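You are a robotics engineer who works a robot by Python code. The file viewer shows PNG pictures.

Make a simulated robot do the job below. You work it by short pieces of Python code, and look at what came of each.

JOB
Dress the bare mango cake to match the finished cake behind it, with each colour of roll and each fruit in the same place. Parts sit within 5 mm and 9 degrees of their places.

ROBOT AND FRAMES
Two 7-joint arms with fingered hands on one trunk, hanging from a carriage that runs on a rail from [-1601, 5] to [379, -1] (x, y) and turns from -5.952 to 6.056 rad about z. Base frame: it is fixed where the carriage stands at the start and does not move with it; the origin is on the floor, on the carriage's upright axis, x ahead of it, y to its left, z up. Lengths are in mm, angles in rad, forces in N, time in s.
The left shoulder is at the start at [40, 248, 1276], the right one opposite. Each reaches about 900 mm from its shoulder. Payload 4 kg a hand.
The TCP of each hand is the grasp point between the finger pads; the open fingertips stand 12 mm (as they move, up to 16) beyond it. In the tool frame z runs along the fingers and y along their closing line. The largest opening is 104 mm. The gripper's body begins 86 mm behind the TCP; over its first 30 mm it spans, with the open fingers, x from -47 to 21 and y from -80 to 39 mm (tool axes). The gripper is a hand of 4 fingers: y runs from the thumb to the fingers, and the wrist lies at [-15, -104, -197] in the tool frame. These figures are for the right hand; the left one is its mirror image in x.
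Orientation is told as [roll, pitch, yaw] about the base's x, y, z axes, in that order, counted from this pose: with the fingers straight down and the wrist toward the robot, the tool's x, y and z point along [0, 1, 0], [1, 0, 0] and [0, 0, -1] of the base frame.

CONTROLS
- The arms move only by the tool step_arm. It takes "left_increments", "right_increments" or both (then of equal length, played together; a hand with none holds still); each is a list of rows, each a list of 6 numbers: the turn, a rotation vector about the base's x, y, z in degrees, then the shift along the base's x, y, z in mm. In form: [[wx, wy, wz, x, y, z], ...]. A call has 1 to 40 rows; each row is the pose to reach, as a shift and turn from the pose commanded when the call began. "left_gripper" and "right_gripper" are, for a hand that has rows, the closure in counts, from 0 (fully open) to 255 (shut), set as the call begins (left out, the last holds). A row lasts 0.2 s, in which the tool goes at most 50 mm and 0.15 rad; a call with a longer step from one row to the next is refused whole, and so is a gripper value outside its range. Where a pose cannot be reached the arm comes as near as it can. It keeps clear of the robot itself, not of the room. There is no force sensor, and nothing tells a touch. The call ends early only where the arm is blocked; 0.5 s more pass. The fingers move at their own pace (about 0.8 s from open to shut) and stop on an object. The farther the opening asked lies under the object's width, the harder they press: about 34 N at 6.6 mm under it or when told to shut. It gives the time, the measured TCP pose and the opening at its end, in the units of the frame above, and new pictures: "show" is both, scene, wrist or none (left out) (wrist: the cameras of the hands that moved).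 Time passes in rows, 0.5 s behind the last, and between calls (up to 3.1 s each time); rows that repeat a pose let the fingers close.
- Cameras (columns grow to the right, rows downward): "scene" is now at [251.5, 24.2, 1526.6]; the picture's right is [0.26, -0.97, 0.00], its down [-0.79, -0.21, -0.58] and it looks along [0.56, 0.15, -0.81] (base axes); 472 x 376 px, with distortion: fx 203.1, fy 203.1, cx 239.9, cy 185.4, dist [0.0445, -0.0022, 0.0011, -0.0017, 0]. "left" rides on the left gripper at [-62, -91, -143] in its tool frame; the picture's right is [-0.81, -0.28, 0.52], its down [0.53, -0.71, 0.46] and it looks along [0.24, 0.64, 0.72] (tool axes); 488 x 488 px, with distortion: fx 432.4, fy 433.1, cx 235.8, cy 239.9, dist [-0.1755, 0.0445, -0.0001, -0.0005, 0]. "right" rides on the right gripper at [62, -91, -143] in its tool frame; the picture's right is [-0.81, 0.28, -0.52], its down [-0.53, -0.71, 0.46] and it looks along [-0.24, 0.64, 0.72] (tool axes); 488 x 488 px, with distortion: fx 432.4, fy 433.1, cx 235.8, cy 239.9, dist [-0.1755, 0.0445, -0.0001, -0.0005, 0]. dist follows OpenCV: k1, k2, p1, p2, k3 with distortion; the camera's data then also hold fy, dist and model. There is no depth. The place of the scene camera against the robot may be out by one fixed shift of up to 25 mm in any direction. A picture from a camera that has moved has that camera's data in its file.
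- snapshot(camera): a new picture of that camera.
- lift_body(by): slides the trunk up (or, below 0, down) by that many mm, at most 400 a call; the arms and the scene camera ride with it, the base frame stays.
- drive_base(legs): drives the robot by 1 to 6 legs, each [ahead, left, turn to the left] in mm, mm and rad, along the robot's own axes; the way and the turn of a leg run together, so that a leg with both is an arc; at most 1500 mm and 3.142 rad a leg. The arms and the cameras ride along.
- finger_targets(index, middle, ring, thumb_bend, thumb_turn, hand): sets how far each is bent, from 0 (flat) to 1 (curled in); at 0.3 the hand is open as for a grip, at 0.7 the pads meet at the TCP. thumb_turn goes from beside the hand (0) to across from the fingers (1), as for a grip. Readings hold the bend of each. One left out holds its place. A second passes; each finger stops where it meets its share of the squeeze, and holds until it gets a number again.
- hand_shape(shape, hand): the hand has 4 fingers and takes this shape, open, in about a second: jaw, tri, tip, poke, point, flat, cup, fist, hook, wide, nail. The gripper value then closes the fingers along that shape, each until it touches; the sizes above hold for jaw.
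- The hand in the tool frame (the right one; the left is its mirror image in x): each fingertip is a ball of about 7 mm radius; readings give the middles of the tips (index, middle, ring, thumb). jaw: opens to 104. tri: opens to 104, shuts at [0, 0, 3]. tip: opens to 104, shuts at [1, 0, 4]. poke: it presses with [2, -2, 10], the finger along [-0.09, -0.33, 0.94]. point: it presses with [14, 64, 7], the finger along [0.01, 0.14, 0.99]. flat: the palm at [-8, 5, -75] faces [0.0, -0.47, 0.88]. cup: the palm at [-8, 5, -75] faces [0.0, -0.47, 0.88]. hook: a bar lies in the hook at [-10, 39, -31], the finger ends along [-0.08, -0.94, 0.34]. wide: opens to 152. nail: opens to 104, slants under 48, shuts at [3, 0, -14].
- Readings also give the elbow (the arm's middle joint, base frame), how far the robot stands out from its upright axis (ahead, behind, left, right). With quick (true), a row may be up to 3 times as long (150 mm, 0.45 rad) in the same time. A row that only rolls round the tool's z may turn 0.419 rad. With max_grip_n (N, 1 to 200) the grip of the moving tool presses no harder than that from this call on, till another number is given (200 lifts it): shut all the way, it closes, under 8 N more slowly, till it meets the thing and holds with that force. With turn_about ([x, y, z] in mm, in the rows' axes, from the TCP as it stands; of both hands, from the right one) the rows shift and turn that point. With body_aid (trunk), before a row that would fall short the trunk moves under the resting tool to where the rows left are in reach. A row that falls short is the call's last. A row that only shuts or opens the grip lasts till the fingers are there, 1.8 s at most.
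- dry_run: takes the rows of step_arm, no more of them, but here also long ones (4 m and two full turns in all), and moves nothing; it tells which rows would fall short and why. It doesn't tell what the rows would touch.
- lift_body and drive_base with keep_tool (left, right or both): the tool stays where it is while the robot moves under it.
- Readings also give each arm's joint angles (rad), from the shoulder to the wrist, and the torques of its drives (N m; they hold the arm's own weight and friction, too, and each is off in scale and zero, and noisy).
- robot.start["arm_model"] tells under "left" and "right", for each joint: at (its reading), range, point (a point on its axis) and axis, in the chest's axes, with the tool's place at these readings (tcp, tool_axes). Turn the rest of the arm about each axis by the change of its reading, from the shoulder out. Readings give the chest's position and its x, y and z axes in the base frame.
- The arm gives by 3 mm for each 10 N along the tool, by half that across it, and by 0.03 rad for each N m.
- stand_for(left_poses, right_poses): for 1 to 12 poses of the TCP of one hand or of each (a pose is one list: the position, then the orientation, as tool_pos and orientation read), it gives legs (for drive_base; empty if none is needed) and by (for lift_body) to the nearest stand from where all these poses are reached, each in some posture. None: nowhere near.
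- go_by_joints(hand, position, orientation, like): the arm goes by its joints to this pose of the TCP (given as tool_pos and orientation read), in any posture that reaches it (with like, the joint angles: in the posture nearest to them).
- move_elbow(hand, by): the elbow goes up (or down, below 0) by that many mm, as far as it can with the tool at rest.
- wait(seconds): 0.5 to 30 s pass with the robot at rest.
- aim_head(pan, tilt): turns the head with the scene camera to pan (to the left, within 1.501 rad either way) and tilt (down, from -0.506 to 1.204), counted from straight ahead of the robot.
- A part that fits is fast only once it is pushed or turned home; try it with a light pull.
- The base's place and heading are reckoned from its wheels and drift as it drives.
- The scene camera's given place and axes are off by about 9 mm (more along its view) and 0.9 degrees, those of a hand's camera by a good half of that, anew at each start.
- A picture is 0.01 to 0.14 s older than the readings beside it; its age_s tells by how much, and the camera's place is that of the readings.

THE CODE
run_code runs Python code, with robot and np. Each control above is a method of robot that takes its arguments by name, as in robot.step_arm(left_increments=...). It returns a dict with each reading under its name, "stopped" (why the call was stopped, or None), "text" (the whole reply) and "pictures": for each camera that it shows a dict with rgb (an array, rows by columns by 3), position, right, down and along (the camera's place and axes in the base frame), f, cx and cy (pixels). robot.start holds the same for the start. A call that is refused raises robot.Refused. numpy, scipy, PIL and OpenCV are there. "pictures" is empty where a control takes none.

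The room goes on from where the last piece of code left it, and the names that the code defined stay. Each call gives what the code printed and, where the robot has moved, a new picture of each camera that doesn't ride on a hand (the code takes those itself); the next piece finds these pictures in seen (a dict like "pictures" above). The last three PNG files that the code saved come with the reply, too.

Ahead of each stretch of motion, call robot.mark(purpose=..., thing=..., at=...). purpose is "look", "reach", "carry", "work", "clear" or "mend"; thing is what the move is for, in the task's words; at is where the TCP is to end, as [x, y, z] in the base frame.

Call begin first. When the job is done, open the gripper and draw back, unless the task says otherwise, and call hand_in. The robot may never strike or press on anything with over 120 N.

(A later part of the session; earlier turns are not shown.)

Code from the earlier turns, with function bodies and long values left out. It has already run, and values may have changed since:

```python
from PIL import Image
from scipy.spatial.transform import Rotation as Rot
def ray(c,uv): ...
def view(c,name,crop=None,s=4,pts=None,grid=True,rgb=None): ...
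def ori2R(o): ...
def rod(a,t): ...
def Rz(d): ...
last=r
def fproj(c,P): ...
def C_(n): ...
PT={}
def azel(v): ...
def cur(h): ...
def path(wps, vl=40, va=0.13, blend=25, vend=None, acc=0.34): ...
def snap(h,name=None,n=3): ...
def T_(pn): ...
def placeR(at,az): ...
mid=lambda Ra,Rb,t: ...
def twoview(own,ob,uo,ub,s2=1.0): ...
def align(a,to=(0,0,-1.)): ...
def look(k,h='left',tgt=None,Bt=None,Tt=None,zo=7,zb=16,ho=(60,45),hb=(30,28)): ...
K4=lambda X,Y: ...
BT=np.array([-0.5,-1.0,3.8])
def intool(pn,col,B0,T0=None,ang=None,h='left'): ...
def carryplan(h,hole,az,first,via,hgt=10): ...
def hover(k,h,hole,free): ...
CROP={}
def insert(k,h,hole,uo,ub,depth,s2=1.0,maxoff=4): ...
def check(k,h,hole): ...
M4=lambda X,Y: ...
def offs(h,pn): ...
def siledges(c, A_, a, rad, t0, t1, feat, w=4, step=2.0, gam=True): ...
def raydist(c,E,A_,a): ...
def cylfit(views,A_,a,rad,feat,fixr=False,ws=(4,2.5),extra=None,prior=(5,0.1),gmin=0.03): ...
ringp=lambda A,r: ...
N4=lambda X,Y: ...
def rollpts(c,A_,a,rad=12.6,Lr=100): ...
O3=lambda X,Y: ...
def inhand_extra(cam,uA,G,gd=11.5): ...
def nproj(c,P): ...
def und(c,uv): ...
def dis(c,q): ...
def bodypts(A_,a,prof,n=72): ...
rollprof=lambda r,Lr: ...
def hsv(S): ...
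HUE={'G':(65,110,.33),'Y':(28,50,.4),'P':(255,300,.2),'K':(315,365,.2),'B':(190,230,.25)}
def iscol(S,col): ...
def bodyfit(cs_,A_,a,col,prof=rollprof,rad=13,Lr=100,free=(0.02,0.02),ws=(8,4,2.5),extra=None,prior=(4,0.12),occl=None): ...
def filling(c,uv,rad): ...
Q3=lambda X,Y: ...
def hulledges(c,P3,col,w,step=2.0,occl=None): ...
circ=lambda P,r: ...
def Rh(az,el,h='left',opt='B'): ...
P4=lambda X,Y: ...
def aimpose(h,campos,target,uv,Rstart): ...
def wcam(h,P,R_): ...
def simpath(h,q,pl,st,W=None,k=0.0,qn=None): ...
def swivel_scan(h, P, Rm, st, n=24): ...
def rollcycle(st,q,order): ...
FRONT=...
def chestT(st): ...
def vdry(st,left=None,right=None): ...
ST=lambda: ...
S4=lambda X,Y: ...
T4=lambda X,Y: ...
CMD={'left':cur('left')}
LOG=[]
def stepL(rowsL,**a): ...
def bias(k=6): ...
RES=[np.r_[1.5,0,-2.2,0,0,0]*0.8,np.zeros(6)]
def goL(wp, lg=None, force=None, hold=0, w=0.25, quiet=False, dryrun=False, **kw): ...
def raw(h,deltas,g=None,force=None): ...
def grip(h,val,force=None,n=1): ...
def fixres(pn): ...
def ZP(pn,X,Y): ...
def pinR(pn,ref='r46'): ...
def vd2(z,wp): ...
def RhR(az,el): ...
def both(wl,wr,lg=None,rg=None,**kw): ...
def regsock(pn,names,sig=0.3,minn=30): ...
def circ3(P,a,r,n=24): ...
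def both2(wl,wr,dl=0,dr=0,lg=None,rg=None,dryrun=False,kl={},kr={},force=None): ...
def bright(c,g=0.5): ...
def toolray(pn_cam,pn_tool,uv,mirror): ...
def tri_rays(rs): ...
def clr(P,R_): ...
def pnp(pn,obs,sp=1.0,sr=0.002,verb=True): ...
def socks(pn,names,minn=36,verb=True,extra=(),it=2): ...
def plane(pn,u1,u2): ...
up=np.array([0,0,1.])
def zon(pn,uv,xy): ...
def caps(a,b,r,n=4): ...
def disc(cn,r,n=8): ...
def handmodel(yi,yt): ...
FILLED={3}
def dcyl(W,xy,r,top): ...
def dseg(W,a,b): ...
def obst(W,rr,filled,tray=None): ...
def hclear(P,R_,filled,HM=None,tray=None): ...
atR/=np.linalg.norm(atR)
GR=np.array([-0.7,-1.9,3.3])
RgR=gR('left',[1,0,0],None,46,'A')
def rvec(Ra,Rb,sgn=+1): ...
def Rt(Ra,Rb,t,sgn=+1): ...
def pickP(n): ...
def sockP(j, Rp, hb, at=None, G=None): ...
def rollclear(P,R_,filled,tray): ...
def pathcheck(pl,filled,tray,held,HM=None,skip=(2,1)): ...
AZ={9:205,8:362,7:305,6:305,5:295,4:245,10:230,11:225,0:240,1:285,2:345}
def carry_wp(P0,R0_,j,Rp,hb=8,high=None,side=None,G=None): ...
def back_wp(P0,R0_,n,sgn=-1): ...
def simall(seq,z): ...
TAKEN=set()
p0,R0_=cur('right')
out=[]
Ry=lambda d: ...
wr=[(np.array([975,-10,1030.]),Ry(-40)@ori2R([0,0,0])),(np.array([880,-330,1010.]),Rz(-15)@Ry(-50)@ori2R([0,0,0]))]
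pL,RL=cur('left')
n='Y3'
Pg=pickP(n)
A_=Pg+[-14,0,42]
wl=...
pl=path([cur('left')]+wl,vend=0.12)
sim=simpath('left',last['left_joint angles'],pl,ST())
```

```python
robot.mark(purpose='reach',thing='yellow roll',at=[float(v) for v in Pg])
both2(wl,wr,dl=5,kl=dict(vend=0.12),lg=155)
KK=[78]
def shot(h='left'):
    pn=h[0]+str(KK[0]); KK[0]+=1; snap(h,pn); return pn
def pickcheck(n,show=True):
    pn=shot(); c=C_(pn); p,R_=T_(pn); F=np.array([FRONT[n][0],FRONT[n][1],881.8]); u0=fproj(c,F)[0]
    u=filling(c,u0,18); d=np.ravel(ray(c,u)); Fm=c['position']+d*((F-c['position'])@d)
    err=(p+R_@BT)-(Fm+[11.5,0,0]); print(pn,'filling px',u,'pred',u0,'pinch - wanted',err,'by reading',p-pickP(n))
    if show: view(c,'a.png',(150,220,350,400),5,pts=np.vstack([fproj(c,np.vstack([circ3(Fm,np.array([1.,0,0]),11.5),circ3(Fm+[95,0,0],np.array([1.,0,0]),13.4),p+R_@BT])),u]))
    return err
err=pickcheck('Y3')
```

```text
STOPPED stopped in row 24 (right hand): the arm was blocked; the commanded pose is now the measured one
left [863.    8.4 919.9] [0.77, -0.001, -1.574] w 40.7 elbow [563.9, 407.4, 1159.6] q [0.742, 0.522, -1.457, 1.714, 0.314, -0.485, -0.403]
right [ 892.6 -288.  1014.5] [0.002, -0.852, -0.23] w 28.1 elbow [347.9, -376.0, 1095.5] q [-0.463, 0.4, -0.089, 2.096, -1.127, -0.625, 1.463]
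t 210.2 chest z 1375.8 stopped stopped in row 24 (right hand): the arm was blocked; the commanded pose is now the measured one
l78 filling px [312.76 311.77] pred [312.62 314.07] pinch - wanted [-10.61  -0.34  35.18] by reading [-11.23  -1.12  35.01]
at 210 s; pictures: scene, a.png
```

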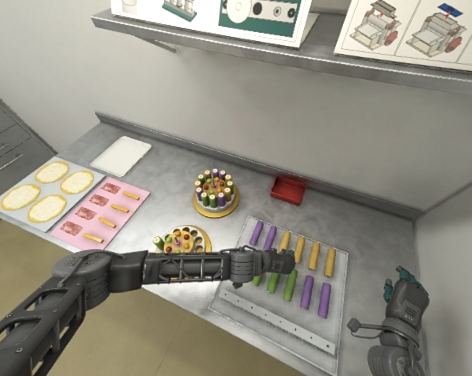

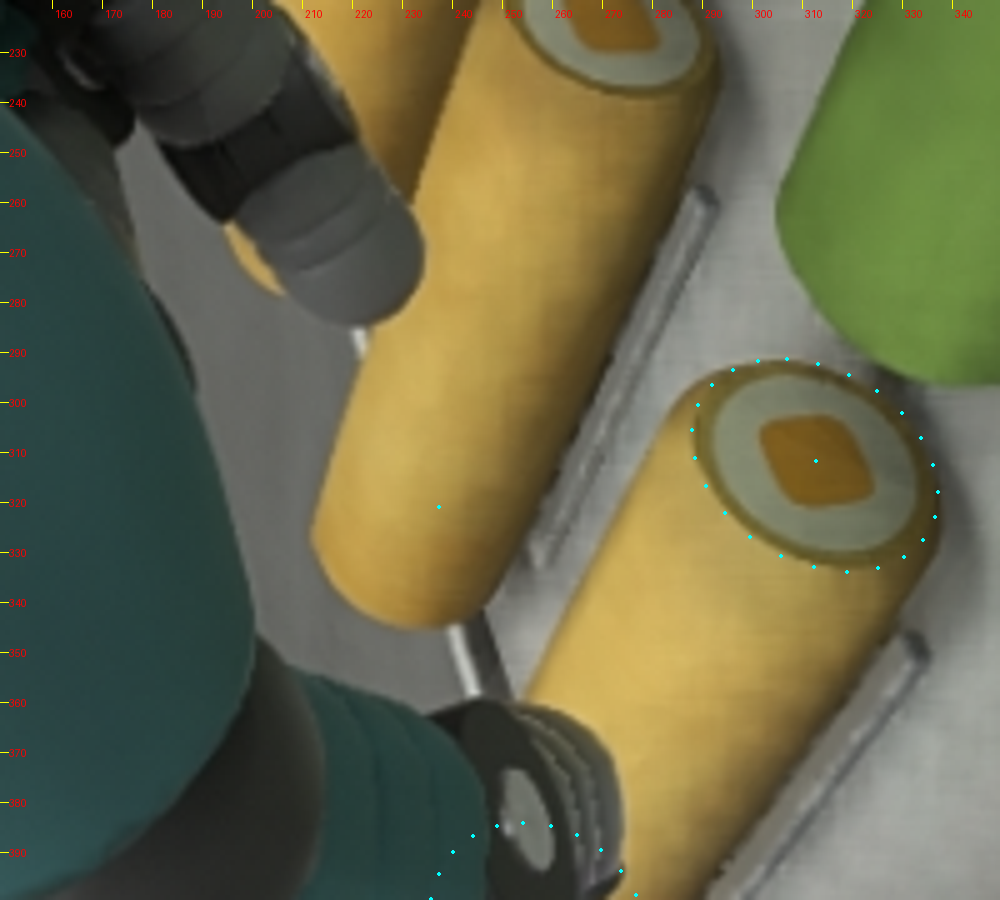

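```python
print(last['text'])
sc=robot.snapshot(camera='scene'); print(sc['text'][:1500] if 'text' in sc else '')
s_=sc['pictures']['scene']; view(s_,'a.png',None,2.2,rgb=bright(s_,0.8))
pr=shot('right'); view(C_(pr),'b.png',None,2)
pl=path([(np.array([925.3,131.4,1049.3]),ori2R([0.001,-0.204,1.743]))]+wr); q0=[0.892,0.176,-0.857,1.18,1.431,-1.232,-1.005]
for (P,_),s in zip(pl,simpath('right',q0,pl,ST())): print(np.round(P),np.round(s[0],2),np.round(s[1]))
```

```text
t: 210.2
left_tool_pos: [863.0, 8.4, 919.9]
left_orientation: [0.77, -0.001, -1.574]
left_width: 40.7
left_shape: tip
left_bend: [0.54, 0.93, 0.95, 0.53, 1.0]
left_fingertips: [[0.4, 26.8, 4.3], [9.1, -4.3, -47.3], [24.8, -7.3, -55.2], [0.1, -27.9, 2.3]]
left_joint angles: [0.742, 0.522, -1.457, 1.714, 0.314, -0.485, -0.403]
left_joint torques: [19.12, -0.34, 4.11, 5.78, -0.35, 1.01, 0.08]
left_elbow: [563.9, 407.4, 1159.6]
right_tool_pos: [892.6, -288.0, 1014.5]
right_orientation: [0.002, -0.852, -0.23]
right_width: 28.1
right_shape: tip
right_bend: [0.57, 0.93, 0.95, 0.6, 1.0]
right_fingertips: [[1.4, 22.9, 4.1], [-8.4, -3.9, -48.1], [-25.2, -7.2, -55.5], [-0.1, -23.2, 2.9]]
right_joint angles: [-0.463, 0.4, -0.089, 2.096, -1.127, -0.625, 1.463]
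right_joint torques: [3.28, 3.09, 3.06, 7.77, -0.49, 0.1, 0.1]
right_elbow: [347.9, -376.0, 1095.5]
left joints allow a turn about the tool's z of: [3.665, -1.047]
right joints allow a turn about the tool's z of: [1.047, -1.396]
trunk travel left (down, up): [-498.0, 265.0]
robot x, y, heading: [365.3, 0.3, 0.119]
stands out: [513.0, 134.0, 451.0, 442.0]
chest position: [369.7, -2.3, 1375.8]
chest axes: [[0.9925, 0.1221, -0.0001], [-0.1221, 0.9925, -0.0004], [0.0, 0.0004, 1.0]]
head pan, tilt: [0.258, 0.949]
stopped in row 24 (right hand): the arm was blocked; the commanded pose is now the measured one
taken
[ 927.  128. 1049.] [ 0.87  0.2  -0.85  1.22  1.41 -1.2  -0.97] [ 701. -251. 1184.]
[ 929.  121. 1048.] [ 0.83  0.25 -0.84  1.3   1.37 -1.13 -0.9 ] [ 693. -267. 1174.]
[ 932.  111. 1047.] [ 0.77  0.3  -0.83  1.41  1.29 -1.04 -0.78] [ 680. -288. 1162.]
[ 936.  101. 1045.] [ 0.71  0.35 -0.81  1.51  1.19 -0.94 -0.65] [ 666. -306. 1152.]
[ 940.   91. 1044.] [ 0.64  0.39 -0.8   1.6   1.06 -0.86 -0.51] [ 652. -319. 1142.]
[ 943.   81. 1042.] [ 0.57  0.41 -0.77  1.67  0.9  -0.8  -0.36] [ 635. -328. 1131.]
[ 947.   71. 1041.] [ 0.5   0.41 -0.73  1.73  0.71 -0.76 -0.21] [ 616. -330. 1118.]
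[ 950.   61. 1040.] [ 0.41  0.38 -0.67  1.78  0.52 -0.75 -0.08] [ 594. -326. 1102.]
[ 954.   51. 1038.] [ 0.32  0.33 -0.61  1.81  0.32 -0.74  0.03] [ 570. -314. 1087.]
[ 957.   41. 1037.] [ 0.23  0.26 -0.55  1.84  0.13 -0.73  0.12] [ 545. -296. 1073.]
[ 961.   31. 1036.] [ 0.15  0.17 -0.49  1.85 -0.06 -0.71  0.2 ] [ 519. -273. 1062.]
[ 964.   21. 1034.] [ 0.09  0.07 -0.43  1.85 -0.25 -0.68  0.28] [ 494. -244. 1055.]
[ 968.   11. 1033.] [ 0.03 -0.04 -0.38  1.84 -0.45 -0.64  0.36] [ 472. -212. 1053.]
[ 971.    1. 1031.] [-0.02 -0.17 -0.32  1.82 -0.66 -0.59  0.45] [ 452. -175. 1057.]
[ 973.  -15. 1030.] [-0.07 -0.29 -0.25  1.8  -0.89 -0.53  0.58] [ 434. -141. 1066.]
[ 962.  -53. 1027.] [-0.13 -0.26 -0.21  1.87 -0.89 -0.5   0.6 ] [ 416. -153. 1063.]
[ 951.  -90. 1025.] [-0.19 -0.22 -0.17  1.93 -0.88 -0.47  0.62] [ 399. -170. 1060.]
[ 940. -128. 1023.] [-0.25 -0.18 -0.12  1.98 -0.86 -0.43  0.64] [ 382. -185. 1060.]
[ 929. -166. 1020.] [-0.3  -0.15 -0.07  2.03 -0.85 -0.39  0.67] [ 366. -198. 1061.]
[ 918. -203. 1018.] [-0.35 -0.13 -0.    2.06 -0.84 -0.34  0.71] [ 352. -209. 1063.]
[ 907. -241. 1016.] [-0.39 -0.12  0.07  2.08 -0.83 -0.28  0.74] [ 339. -218. 1066.]
[ 896. -276. 1013.] [-0.43 -0.11  0.15  2.09 -0.82 -0.23  0.78] [ 329. -224. 1069.]
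[ 888. -303. 1012.] [-0.45 -0.11  0.21  2.09 -0.81 -0.18  0.8 ] [ 322. -228. 1071.]
[ 883. -321. 1011.] [-0.46 -0.1   0.25  2.09 -0.8  -0.15  0.82] [ 319. -230. 1073.]
[ 880. -330. 1010.] [-0.46 -0.1   0.27  2.09 -0.8  -0.14  0.83] [ 318. -231. 1073.]
at 210 s; pictures: a.png, b.png
```

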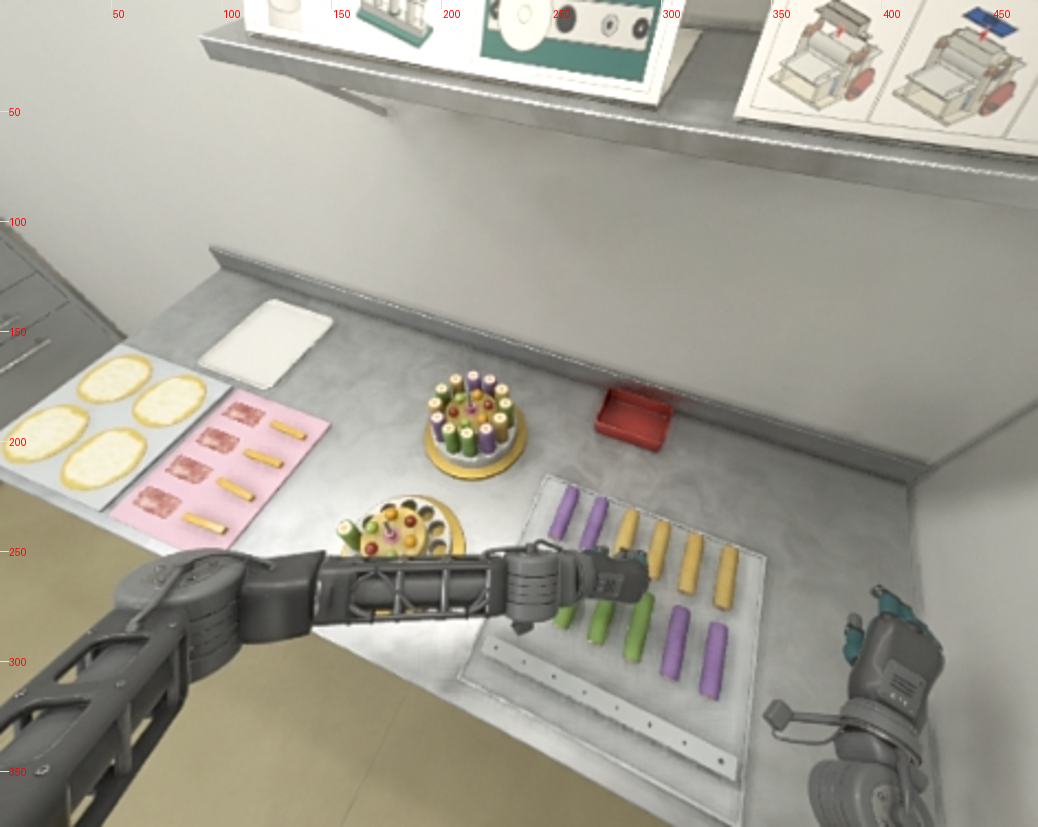

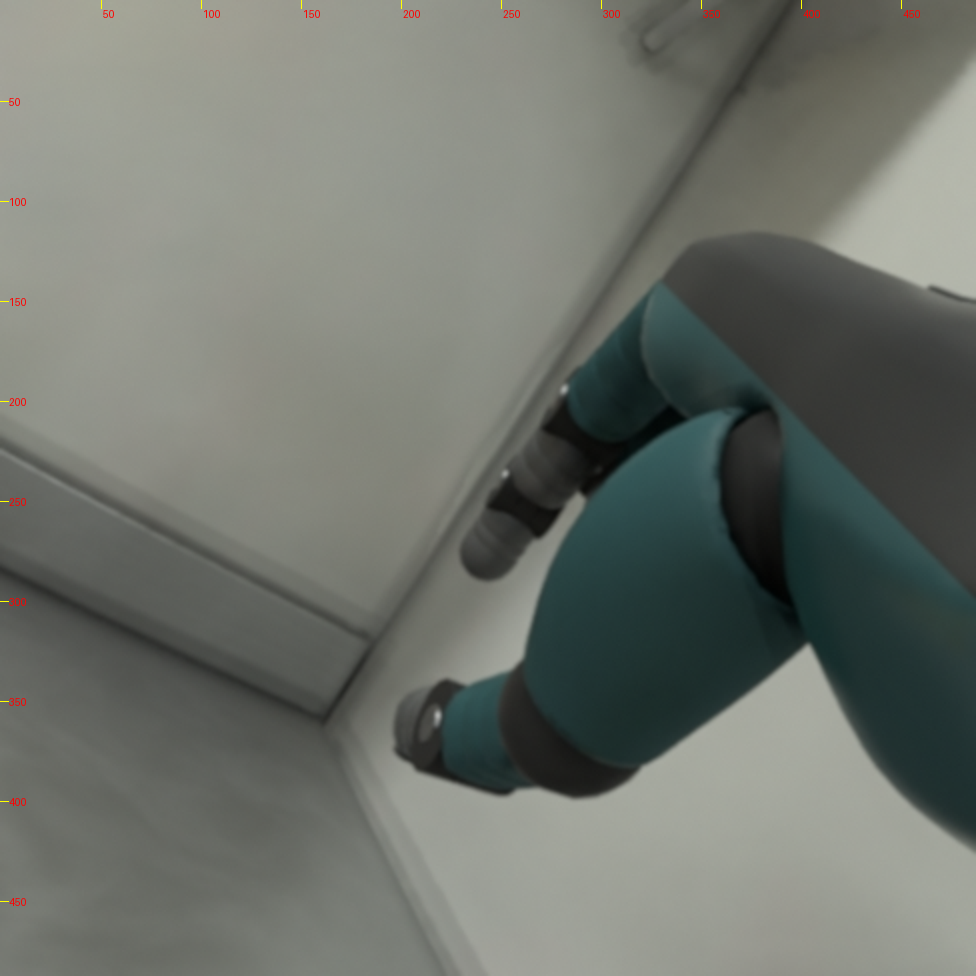

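```python
RES.pop(); LOG.pop(); CMD['left']=cur('left')
robot.mark(purpose='reach',thing='yellow roll',at=[float(v) for v in Pg])
goL([(Pg,RgR)],w=0,vl=25,vend=0.15)
print(RES[-1][:3],bias()[:3])
err=pickcheck('Y3')
```

```text
t 211.7 rows 5 err [-0.72  0.4  -0.08] [-0.06 -0.12 -0.01] w 40.7 elbow [562.9, 397.3, 1151.4] q [0.719, 0.475, -1.468, 1.588, 0.3, -0.401, -0.417]
[ 0.48  0.94 -1.93] [ 0.94  0.32 -1.92]
l80 filling px [245.1  304.18] pred [243.6  306.47] pinch - wanted [-1.06  0.75  0.99] by reading [-1.75  0.2   0.35]
at 212 s; pictures: scene, a.png
```

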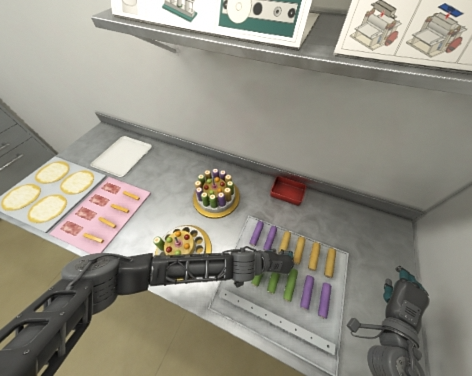

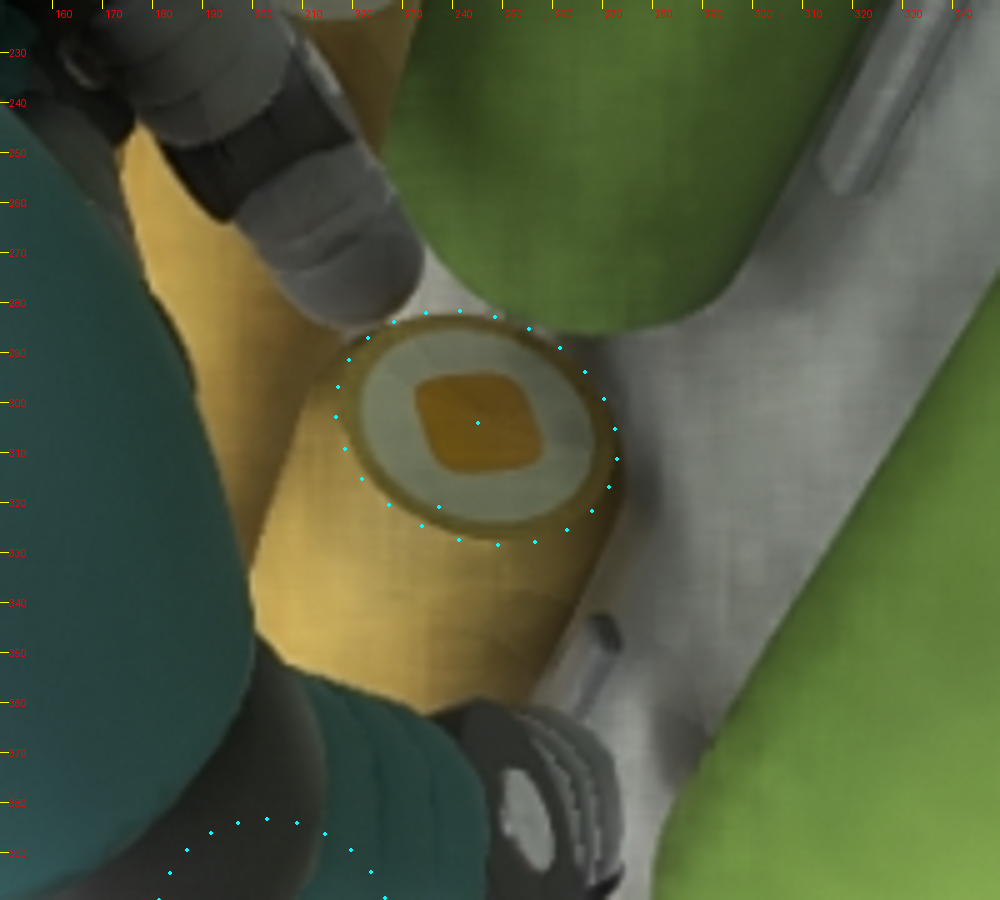

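```python
stepL([[0,0,0,0.6,-0.4,-0.7]],left_gripper=255,max_grip_n=10); print(last['t'],last['left_width'],last['left_fingertips'])
pn=shot(); c=C_(pn); print(filling(c,(244,304),18)); view(c,'a.png',(150,220,350,400),5)
TAKEN.add('Y3')
def tray(): return [n for n in FRONT if n not in TAKEN]
j=9; Rp=placeR(atR,AZ[j]); wp=carry_wp(*cur('left'),j,Rp)
pl=path([cur('left')]+wp,vend=0.15); print(len(pl),pathcheck(pl,FILLED,tray(),True,skip=(1,1)),goL(wp+[(sockP(j,Rp,-21),Rp)],dryrun=True))
for P,R_ in pl: print(np.round(P),np.round(P+R_@(GR+87*atR)),np.round(rollclear(P,R_,FILLED,tray())[0]))
```

```text
212.3 31.5 [[-0.7, 21.6, 4.4], [9.1, -4.3, -47.3], [24.8, -7.3, -55.2], [0.2, -22.7, 3.2]]
[246.67 303.76]
18 [(np.float64(20.3), 'candle', 'hand'), (np.float64(8.9), 'ring', 'roll')] True
[874.  10. 898.] [963.  11. 893.] 11.0
[872.  16. 921.] [960.  19. 909.] 28.0
[868.  27. 945.] [954.  32. 922.] 28.0
[863.  40. 965.] [945.  46. 932.] 31.0
[857.  57. 975.] [934.  64. 932.] 28.0
[850.  74. 984.] [922.  83. 932.] 31.0
[843.  92. 993.] [908. 101. 933.] 34.0
[ 837.  110. 1002.] [893. 118. 934.] 33.0
[ 830.  128. 1010.] [877. 137. 935.] 36.0
[ 821.  151. 1013.] [858. 159. 933.] 45.0
[ 812.  174. 1016.] [839. 180. 931.] 58.0
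[ 804.  197. 1019.] [820. 202. 931.] 59.0
[ 796.  218. 1021.] [802. 221. 932.] 54.0
[ 788.  239. 1022.] [787. 240. 933.] 37.0
[ 781.  261. 1017.] [778. 262. 929.] 22.0
[ 776.  277. 1012.] [773. 278. 923.] 15.0
[ 773.  287. 1005.] [770. 287. 917.] 9.0
[ 772.  291. 1001.] [768. 292. 913.] 5.0
at 212 s; pictures: scene, a.png
```

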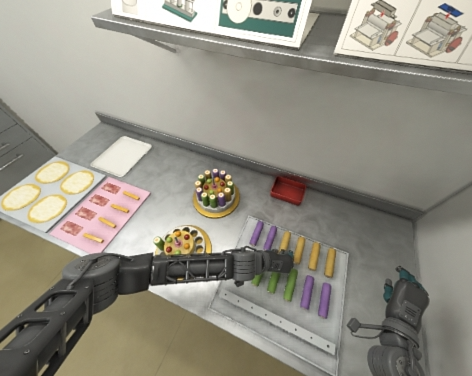

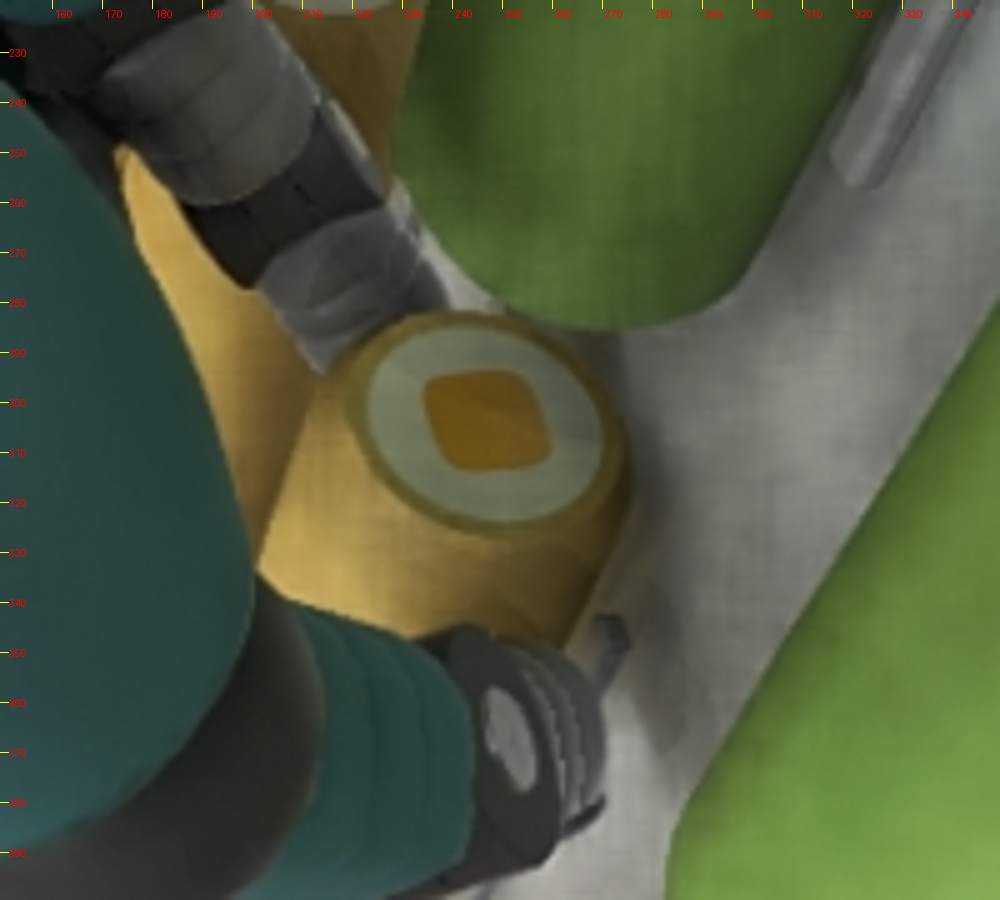

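```python
r=robot.snapshot(camera='left'); print({k:r[k] for k in r if k in('t','left_width','left_fingertips','left_tool_pos')})
pn=shot(); c=C_(pn); print(filling(c,(244,304),18),T_(pn)[0]-pickP('Y3')); view(c,'a.png',(150,220,350,400),5)
```

```text
{}
[246.68 303.76] [-0.02 -0.4   0.65]
at 212 s; pictures: a.png
```

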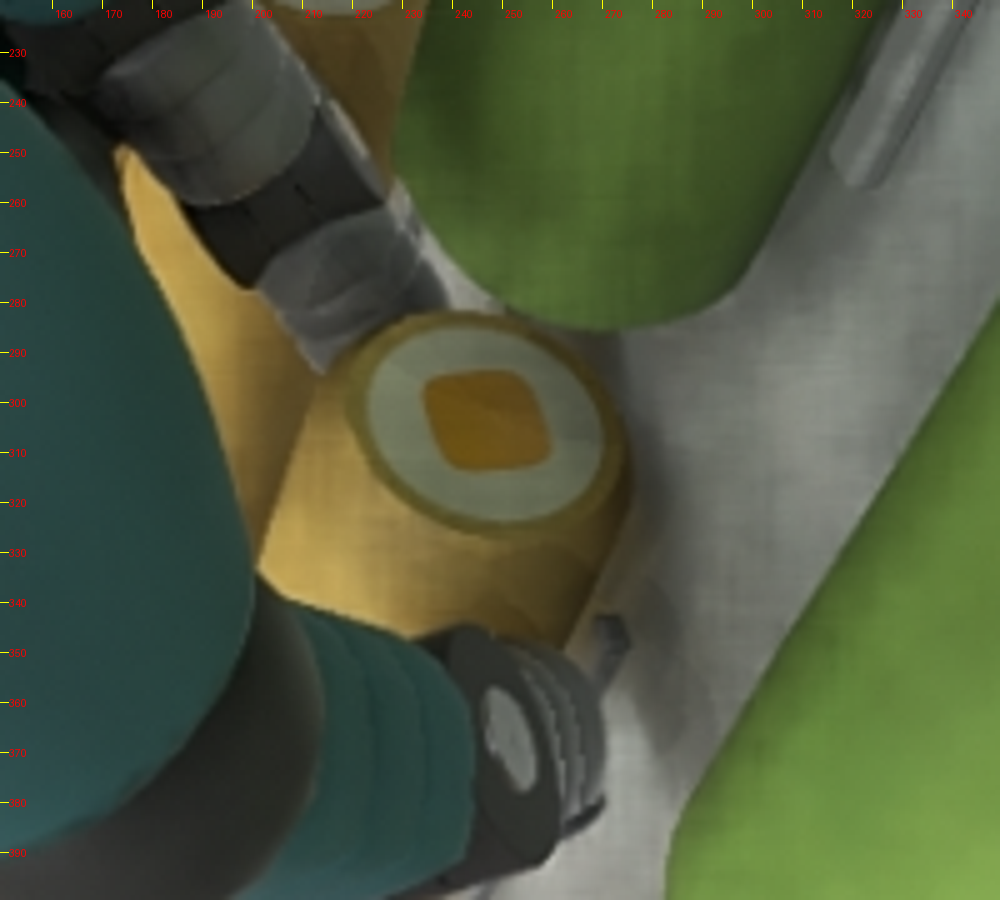

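```python
grip('left',255,10)
pn=shot(); c=C_(pn); print(filling(c,(244,304),18))
def carry(n,j,hb=8,wp=None,**kw):
    Rp=placeR(atR,AZ[j]); wp=wp or carry_wp(*cur('left'),j,Rp,hb)
    pl=path([cur('left')]+wp,vend=0.15); cl_=pathcheck(pl,FILLED,tray(),True,skip=(1,1)); print(len(pl),cl_)
    if min(x[0] for x in cl_)<5 or not goL(wp+[(sockP(j,Rp,-21),Rp)],dryrun=True): print('NOT MOVED'); return False
    robot.mark(purpose='carry',thing={'Y':'yellow','G':'green','P':'purple'}[n[0]]+' roll',at=[float(v) for v in sockP(j,Rp,-21)])
    goL(wp,vend=0.15); return True
if 17<last['left_width']<25 and carry('Y3',9):
    pn=shot(); c=C_(pn); p,R_=T_(pn); At0=GR-11.5*atR
    view(c,'a.png',None,2,pts=fproj(c,np.vstack([circ3(PT['s9'],up,14.85),circ3(p+R_@(At0+98.7*atR),R_@atR,11.5)])))
```

```text
t 213.2 w 20.6 [[0.7, 16.2, 3.4], [9.3, -4.1, -50.9], [25.4, -6.3, -59.2], [0.2, -19.3, 2.1]]
[246.91 303.19]
18 [(np.float64(20.3), 'candle', 'hand'), (np.float64(8.9), 'ring', 'roll')]
t 217.3 rows 18 err [-0.27 -0.51  2.11] [ 0.16  0.19 -0.1 ] w 21.1 elbow [538.5, 507.6, 1264.1] q [1.002, 0.911, -1.388, 1.295, 2.283, -1.396, -0.845]
at 217 s; pictures: scene, a.png
```

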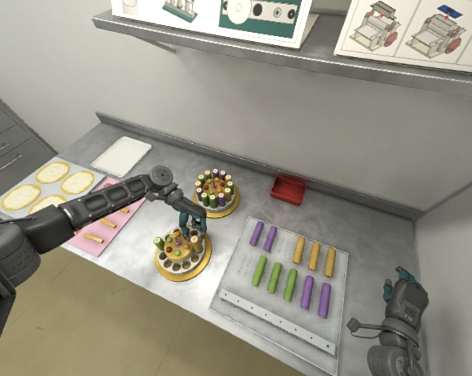

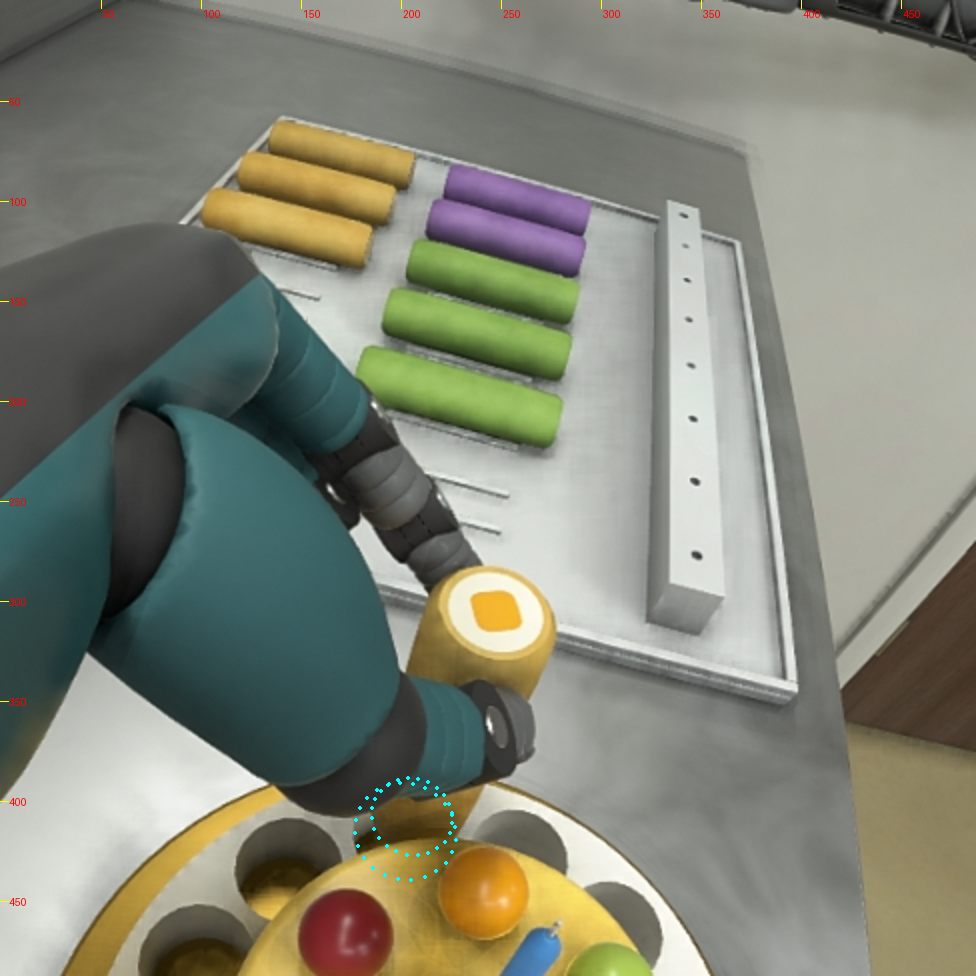

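```python
def rollfit(pn,col,j,A0=None,a0=None,occl=None,names=None,show=True,minn=28):
    names=names or ['s%d'%i for i in range(12) if i not in FILLED and i!=j]
    socks(pn,names,minn=minn); c=C_(pn); p,R_=T_(pn); uA=filling(c,(245,304),18)
    A0=p+R_@(GR-11.5*atR) if A0 is None else A0; a0=R_@atR if a0 is None else a0
    A_,a,rad,Lr,inl,inf=bodyfit([c],A0,a0,col,rad=13.45,Lr=98.7,extra=inhand_extra(c,uA,p+R_@GR),occl=[occl] if occl else None)
    B=A_+98.7*a; print('fill',uA,'top in tool',R_.T@(A_-p),'axis',azel(a),'bottom - socket',B-PT['s%d'%j],inf['n'],inf['rms'],np.round(inf['sd'][:5]*[1,1,1,98,98],2))
    if show:
        u=fproj(c,PT['s%d'%j])[0]; cr_=(int(u[0])-70,max(265,int(u[1])-145),int(u[0])+90,min(488,int(u[1])+45)); CROP[pn]=(cr_,5.5)
        im='a.png'; view(c,im,cr_,5.5,pts=np.vstack([fproj(c,np.vstack([circ3(PT['s%d'%j],up,14.85,36)])),inl[0]]),rgb=bright(c,0.8))
        from PIL import ImageDraw
        I=Image.open(im); d=ImageDraw.Draw(I)
        for U in fproj(c,circ3(B-3.5*a,a,13.45,36)): X,Y=(U+.5-cr_[:2])*5.5; d.ellipse([X-1.5,Y-1.5,X+1.5,Y+1.5],fill=(255,0,0))
        I.save(im)
    return A_,a,B
print(pn,HUE)
A_,a,B=rollfit(pn,'Y',9)
c=C_(pn); view(c,'b.png',(160,370,280,450),8,rgb=bright(c,0.6))
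```

```text
l84 {'G': (65, 110, 0.33), 'Y': (28, 50, 0.4), 'P': (255, 300, 0.2), 'K': (315, 365, 0.2), 'B': (190, 230, 0.25)}
l84 pn [-0.07 -1.2  -0.36] [-0.05 -0.01 -0.02] res px [0.17 0.15 0.26 0.17]
[('s7', 34), ('s8', 35), ('s10', 46), ('s11', 37)]
fill [247.55 305.16] top in tool [-9.73 -2.09 -3.74] axis [-49.4, -89.3, 1.0] bottom - socket [-0.74 -3.16 10.12] [(78, 79)] [0.42] [0.11 0.42 0.5  0.28 0.49]
at 217 s; pictures: a.png, b.png
```

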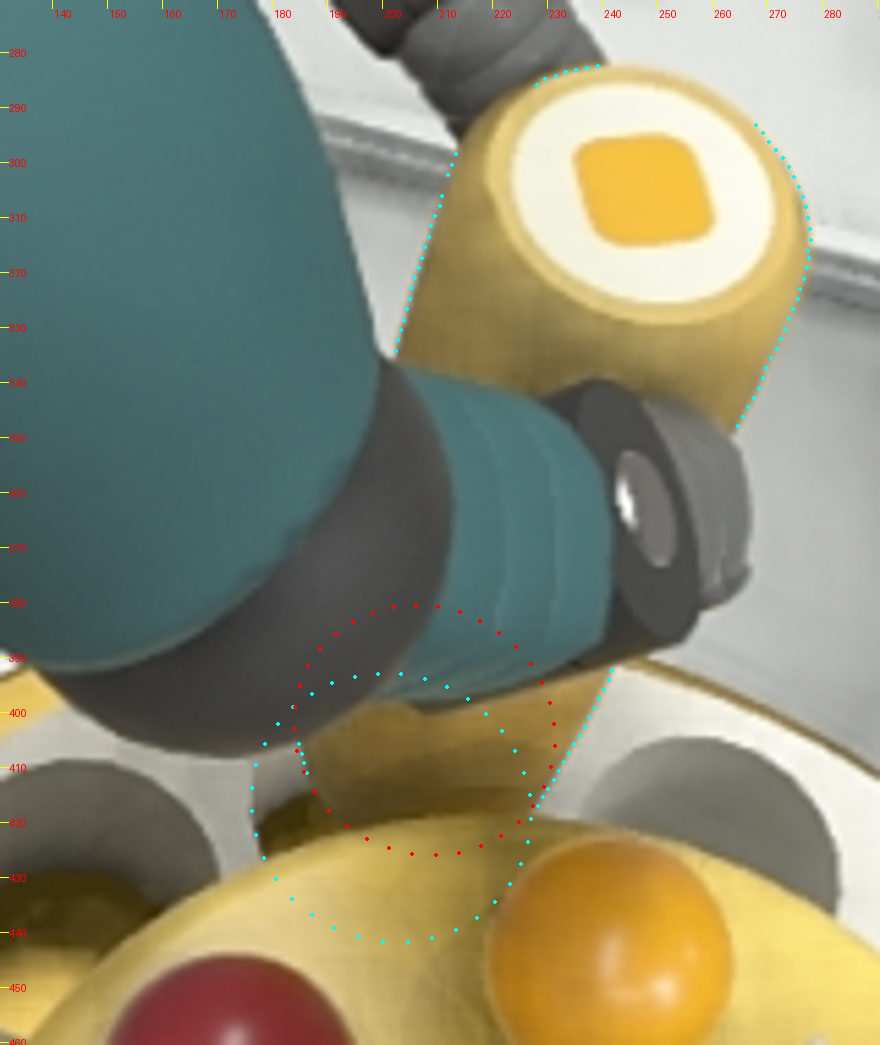

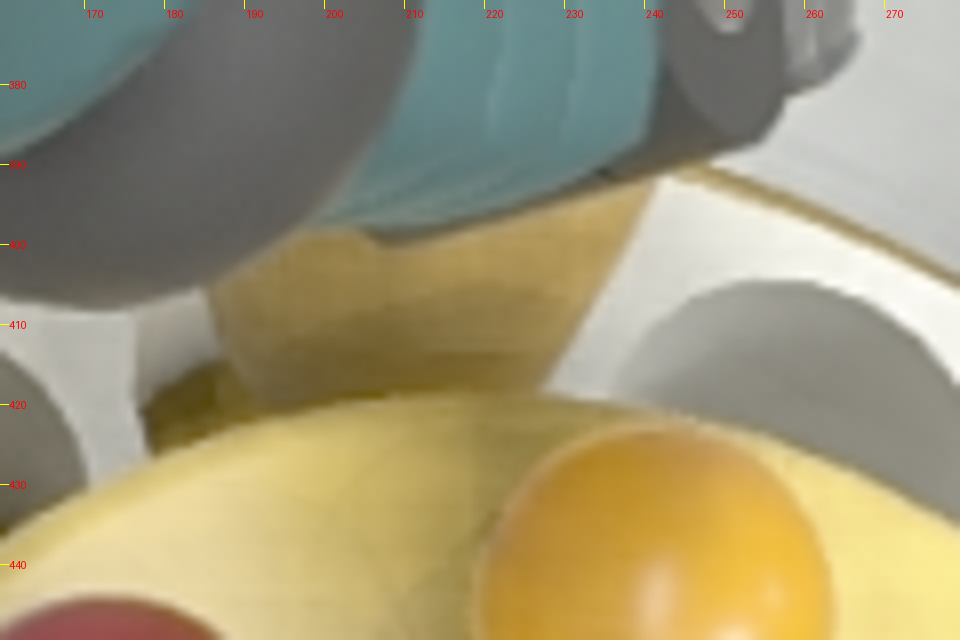

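```python
def rollinsert(pn,j,a,B,depth=20.5,maxtilt=1.5):
    D=B-PT['s%d'%j]; hz=D[2]; p,R_=T_(pn); tilt=np.degrees(np.arccos(-a[2])); dR=align(a) if tilt>maxtilt else np.eye(3)
    rv=np.degrees(Rot.from_matrix(dR).as_rotvec()); sh=-D*[1,1,0]-(dR@(B-p)-(B-p))
    zs=[(hz-3)*0.55,hz-3,hz-1,hz+2.5]
    while zs[-1]+6.5<hz+depth-1: zs.append(zs[-1]+6.5)
    zs.append(hz+depth)
    rw=[list(rv*k)+list(sh*k-[0,0,z]) for z,k in zip(zs,[0.75]+[1]*20)]
    p0=cur('left')[0]; stepL(rw); print('t',last['t'],'moved',cur('left')[0]-p0,'asked',np.array(rw[-1][3:]),'w',last['left_width'])
def rollview(j,col=None,f='a.png'):
    pn=shot(); socks(pn,['s%d'%i for i in range(12) if i not in FILLED and i!=j],minn=28,verb=False); c=C_(pn); u=filling(c,(245,304),18)
    d=np.ravel(ray(c,u)); o=c['position']; S=PT['s%d'%j]; top=o+d*((S[:2]-o[:2])@d[:2])/(d[:2]@d[:2]); print(pn,'fill',u,'top if over socket',top-S*[1,1,0])
    view(c,f,(100,230,340,488),3.9,pts=fproj(c,circ3(S,up,14.85,36)),rgb=bright(c,0.8)); return pn
rollinsert(pn,9,a,B)
pn=rollview(9)
```

```text
t 219.1 moved [ -0.9   4.5 -32.4] asked [  0.74   3.16 -30.62] w 21.1
l85 fill [247.56 305.23] top if over socket [ -2.1    0.31 981.4 ]
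at 219 s; pictures: scene, a.png
```

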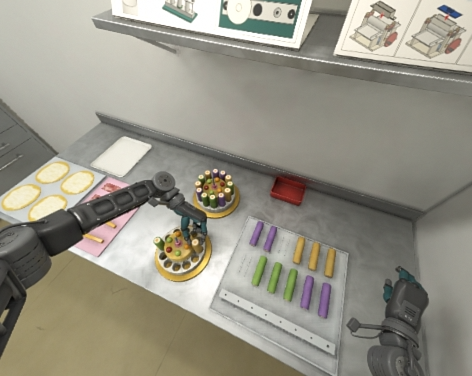

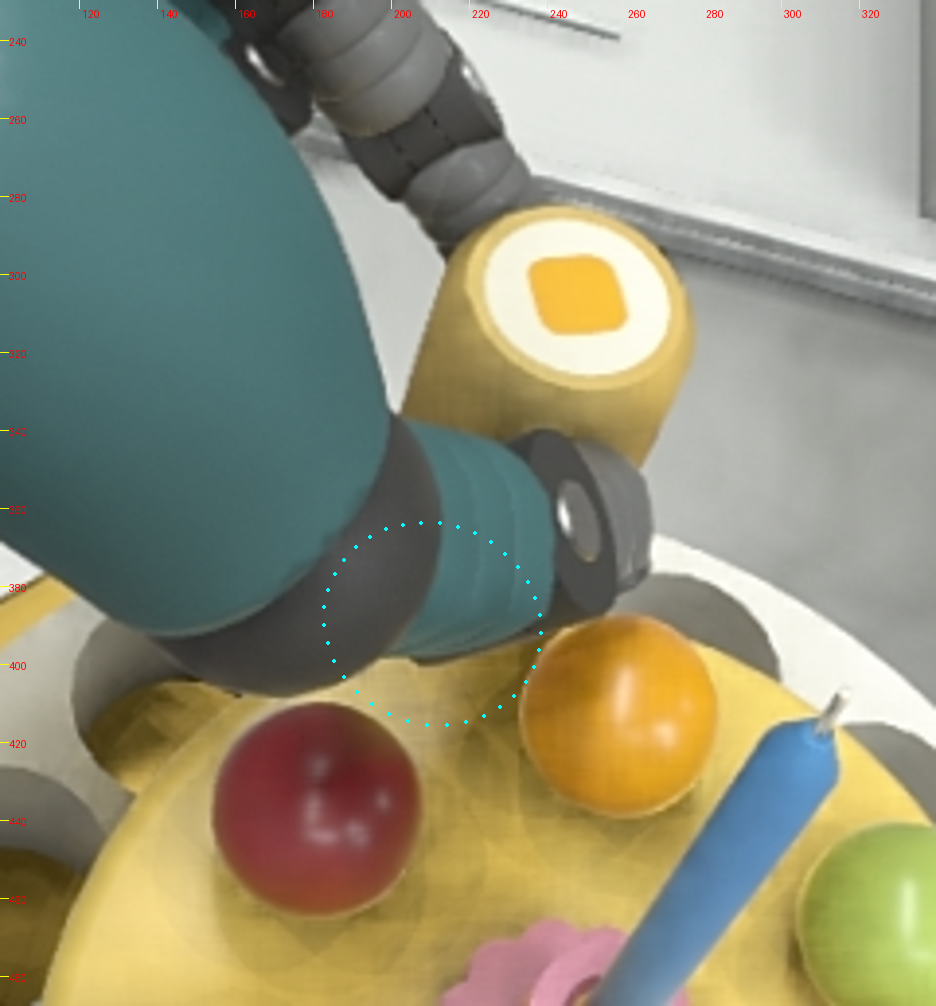

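```python
def release(n,j):
    robot.mark(purpose='clear',thing={'Y':'yellow','G':'green','P':'purple'}[n[0]]+' roll',at=[float(v) for v in cur('left')[0]])
    grip('left',170); pn=rollview(j); FILLED.add(j); return pn
pn=release('Y3',9)
def goto(n,wp=None,move=True,lg=160):
    wp=wp or back_wp(*cur('left'),n); pl=path([cur('left')]+wp,vend=0.12,va=0.14,vl=45); cl_=pathcheck(pl,FILLED,[t for t in tray() if t!=n],False,skip=(2,0)); ok=goL(wp,dryrun=True,vend=0.12,va=0.14,vl=45)
    sim=simpath('left',last['left_joint angles'],pl,ST()); print(n,len(pl),cl_,ok,np.round(sim[-1][0],2))
    if not ok or cl_[0][0]<3 or not move: return False
    robot.mark(purpose='reach',thing={'Y':'yellow','G':'green','P':'purple'}[n[0]]+' roll',at=[float(v) for v in pickP(n)])
    goL(wp,lg=lg,vend=0.12,va=0.14,vl=45); return True
for n in('P5','P6','P1','P2','Y6','Y5','G4'): goto(n,move=False)
```

```text
t 220.4 w 34.5 [[0.7, 25.2, 4.0], [9.1, -4.2, -48.0], [25.0, -7.4, -55.6], [0.0, -25.1, 2.6]]
l86 fill [237.17 317.46] top if over socket [ -0.46   0.06 971.86]
P5 19 [(np.float64(3.2), 'G4', 'hand')] True [ 0.64  0.3  -1.66  1.72 -0.18 -0.71  0.02]
P6 20 [(np.float64(2.9), 'P5', 'hand')] True [ 0.68  0.13 -1.72  1.59 -0.17 -0.75  0.1 ]
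P1 19 [(np.float64(5.4), 'table', 'hand')] True [ 0.73  0.72 -1.45  1.65  0.61 -0.25 -0.71]
P2 19 [(np.float64(2.8), 'P1', 'hand')] True [ 0.72  0.6  -1.45  1.62  0.42 -0.33 -0.53]
Y6 20 [(np.float64(3.0), 'Y5', 'hand')] True [ 0.81  0.01 -1.62  1.23  0.11 -0.49 -0.1 ]
Y5 19 [(np.float64(3.2), 'Y4', 'hand')] True [ 0.78  0.17 -1.57  1.38  0.14 -0.48 -0.18]
G4 19 [(np.float64(3.4), 'G3', 'hand')] True [ 0.58  0.46 -1.58  1.83 -0.16 -0.64 -0.06]
at 220 s; pictures: scene, a.png
```

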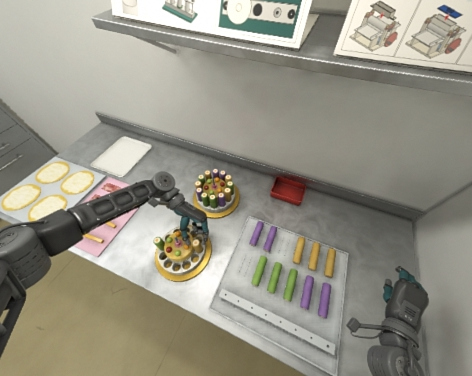

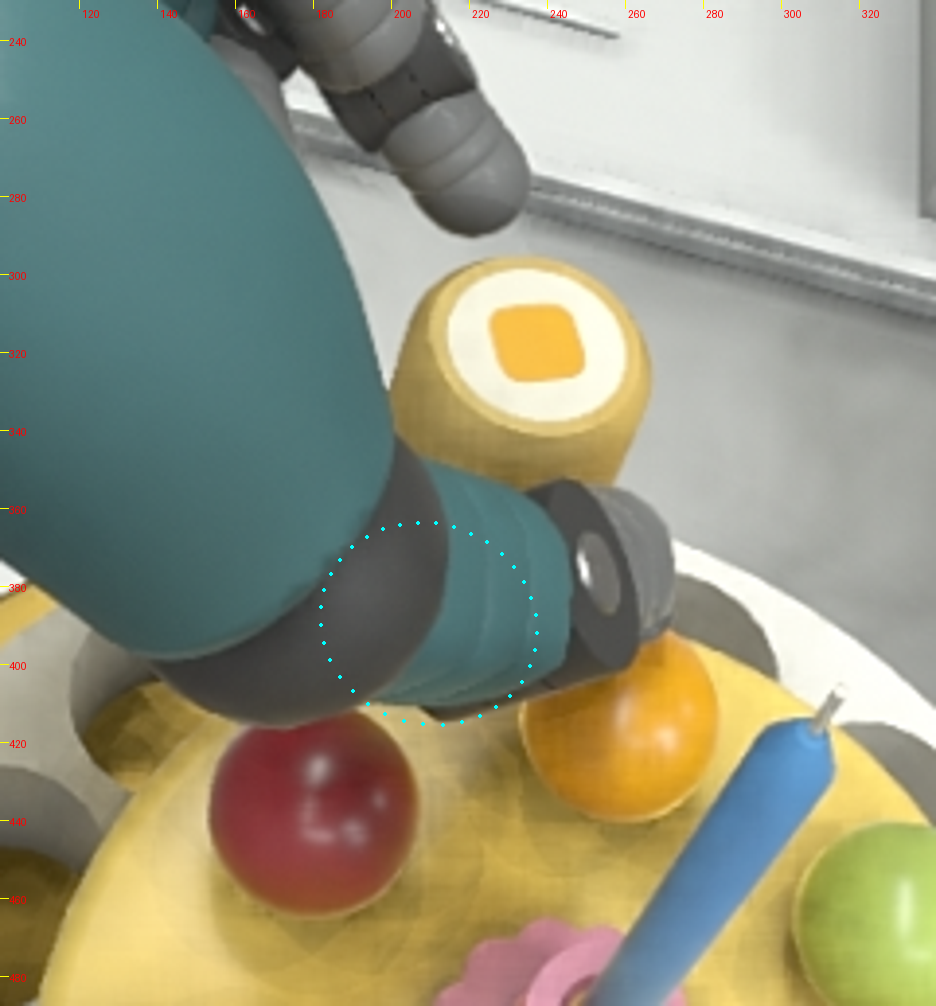

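```python
goto('P5',lg=None) 
err=pickcheck('P5')
```

```text
P5 19 [(np.float64(3.2), 'G4', 'hand')] True [ 0.64  0.3  -1.66  1.72 -0.18 -0.71  0.02]
t 224.7 rows 19 err [ 0.08 -0.2   0.02] [-0.06  0.23  0.22] w 34.5 elbow [561.2, 336.5, 1124.1] q [0.656, 0.298, -1.67, 1.73, -0.169, -0.717, 0.044]
l87 filling px [246.06 304.91] pred [245.92 306.37] pinch - wanted [ 0.19 -0.45  0.61] by reading [-0.14 -0.89  0.53]
at 225 s; pictures: scene, a.png
```

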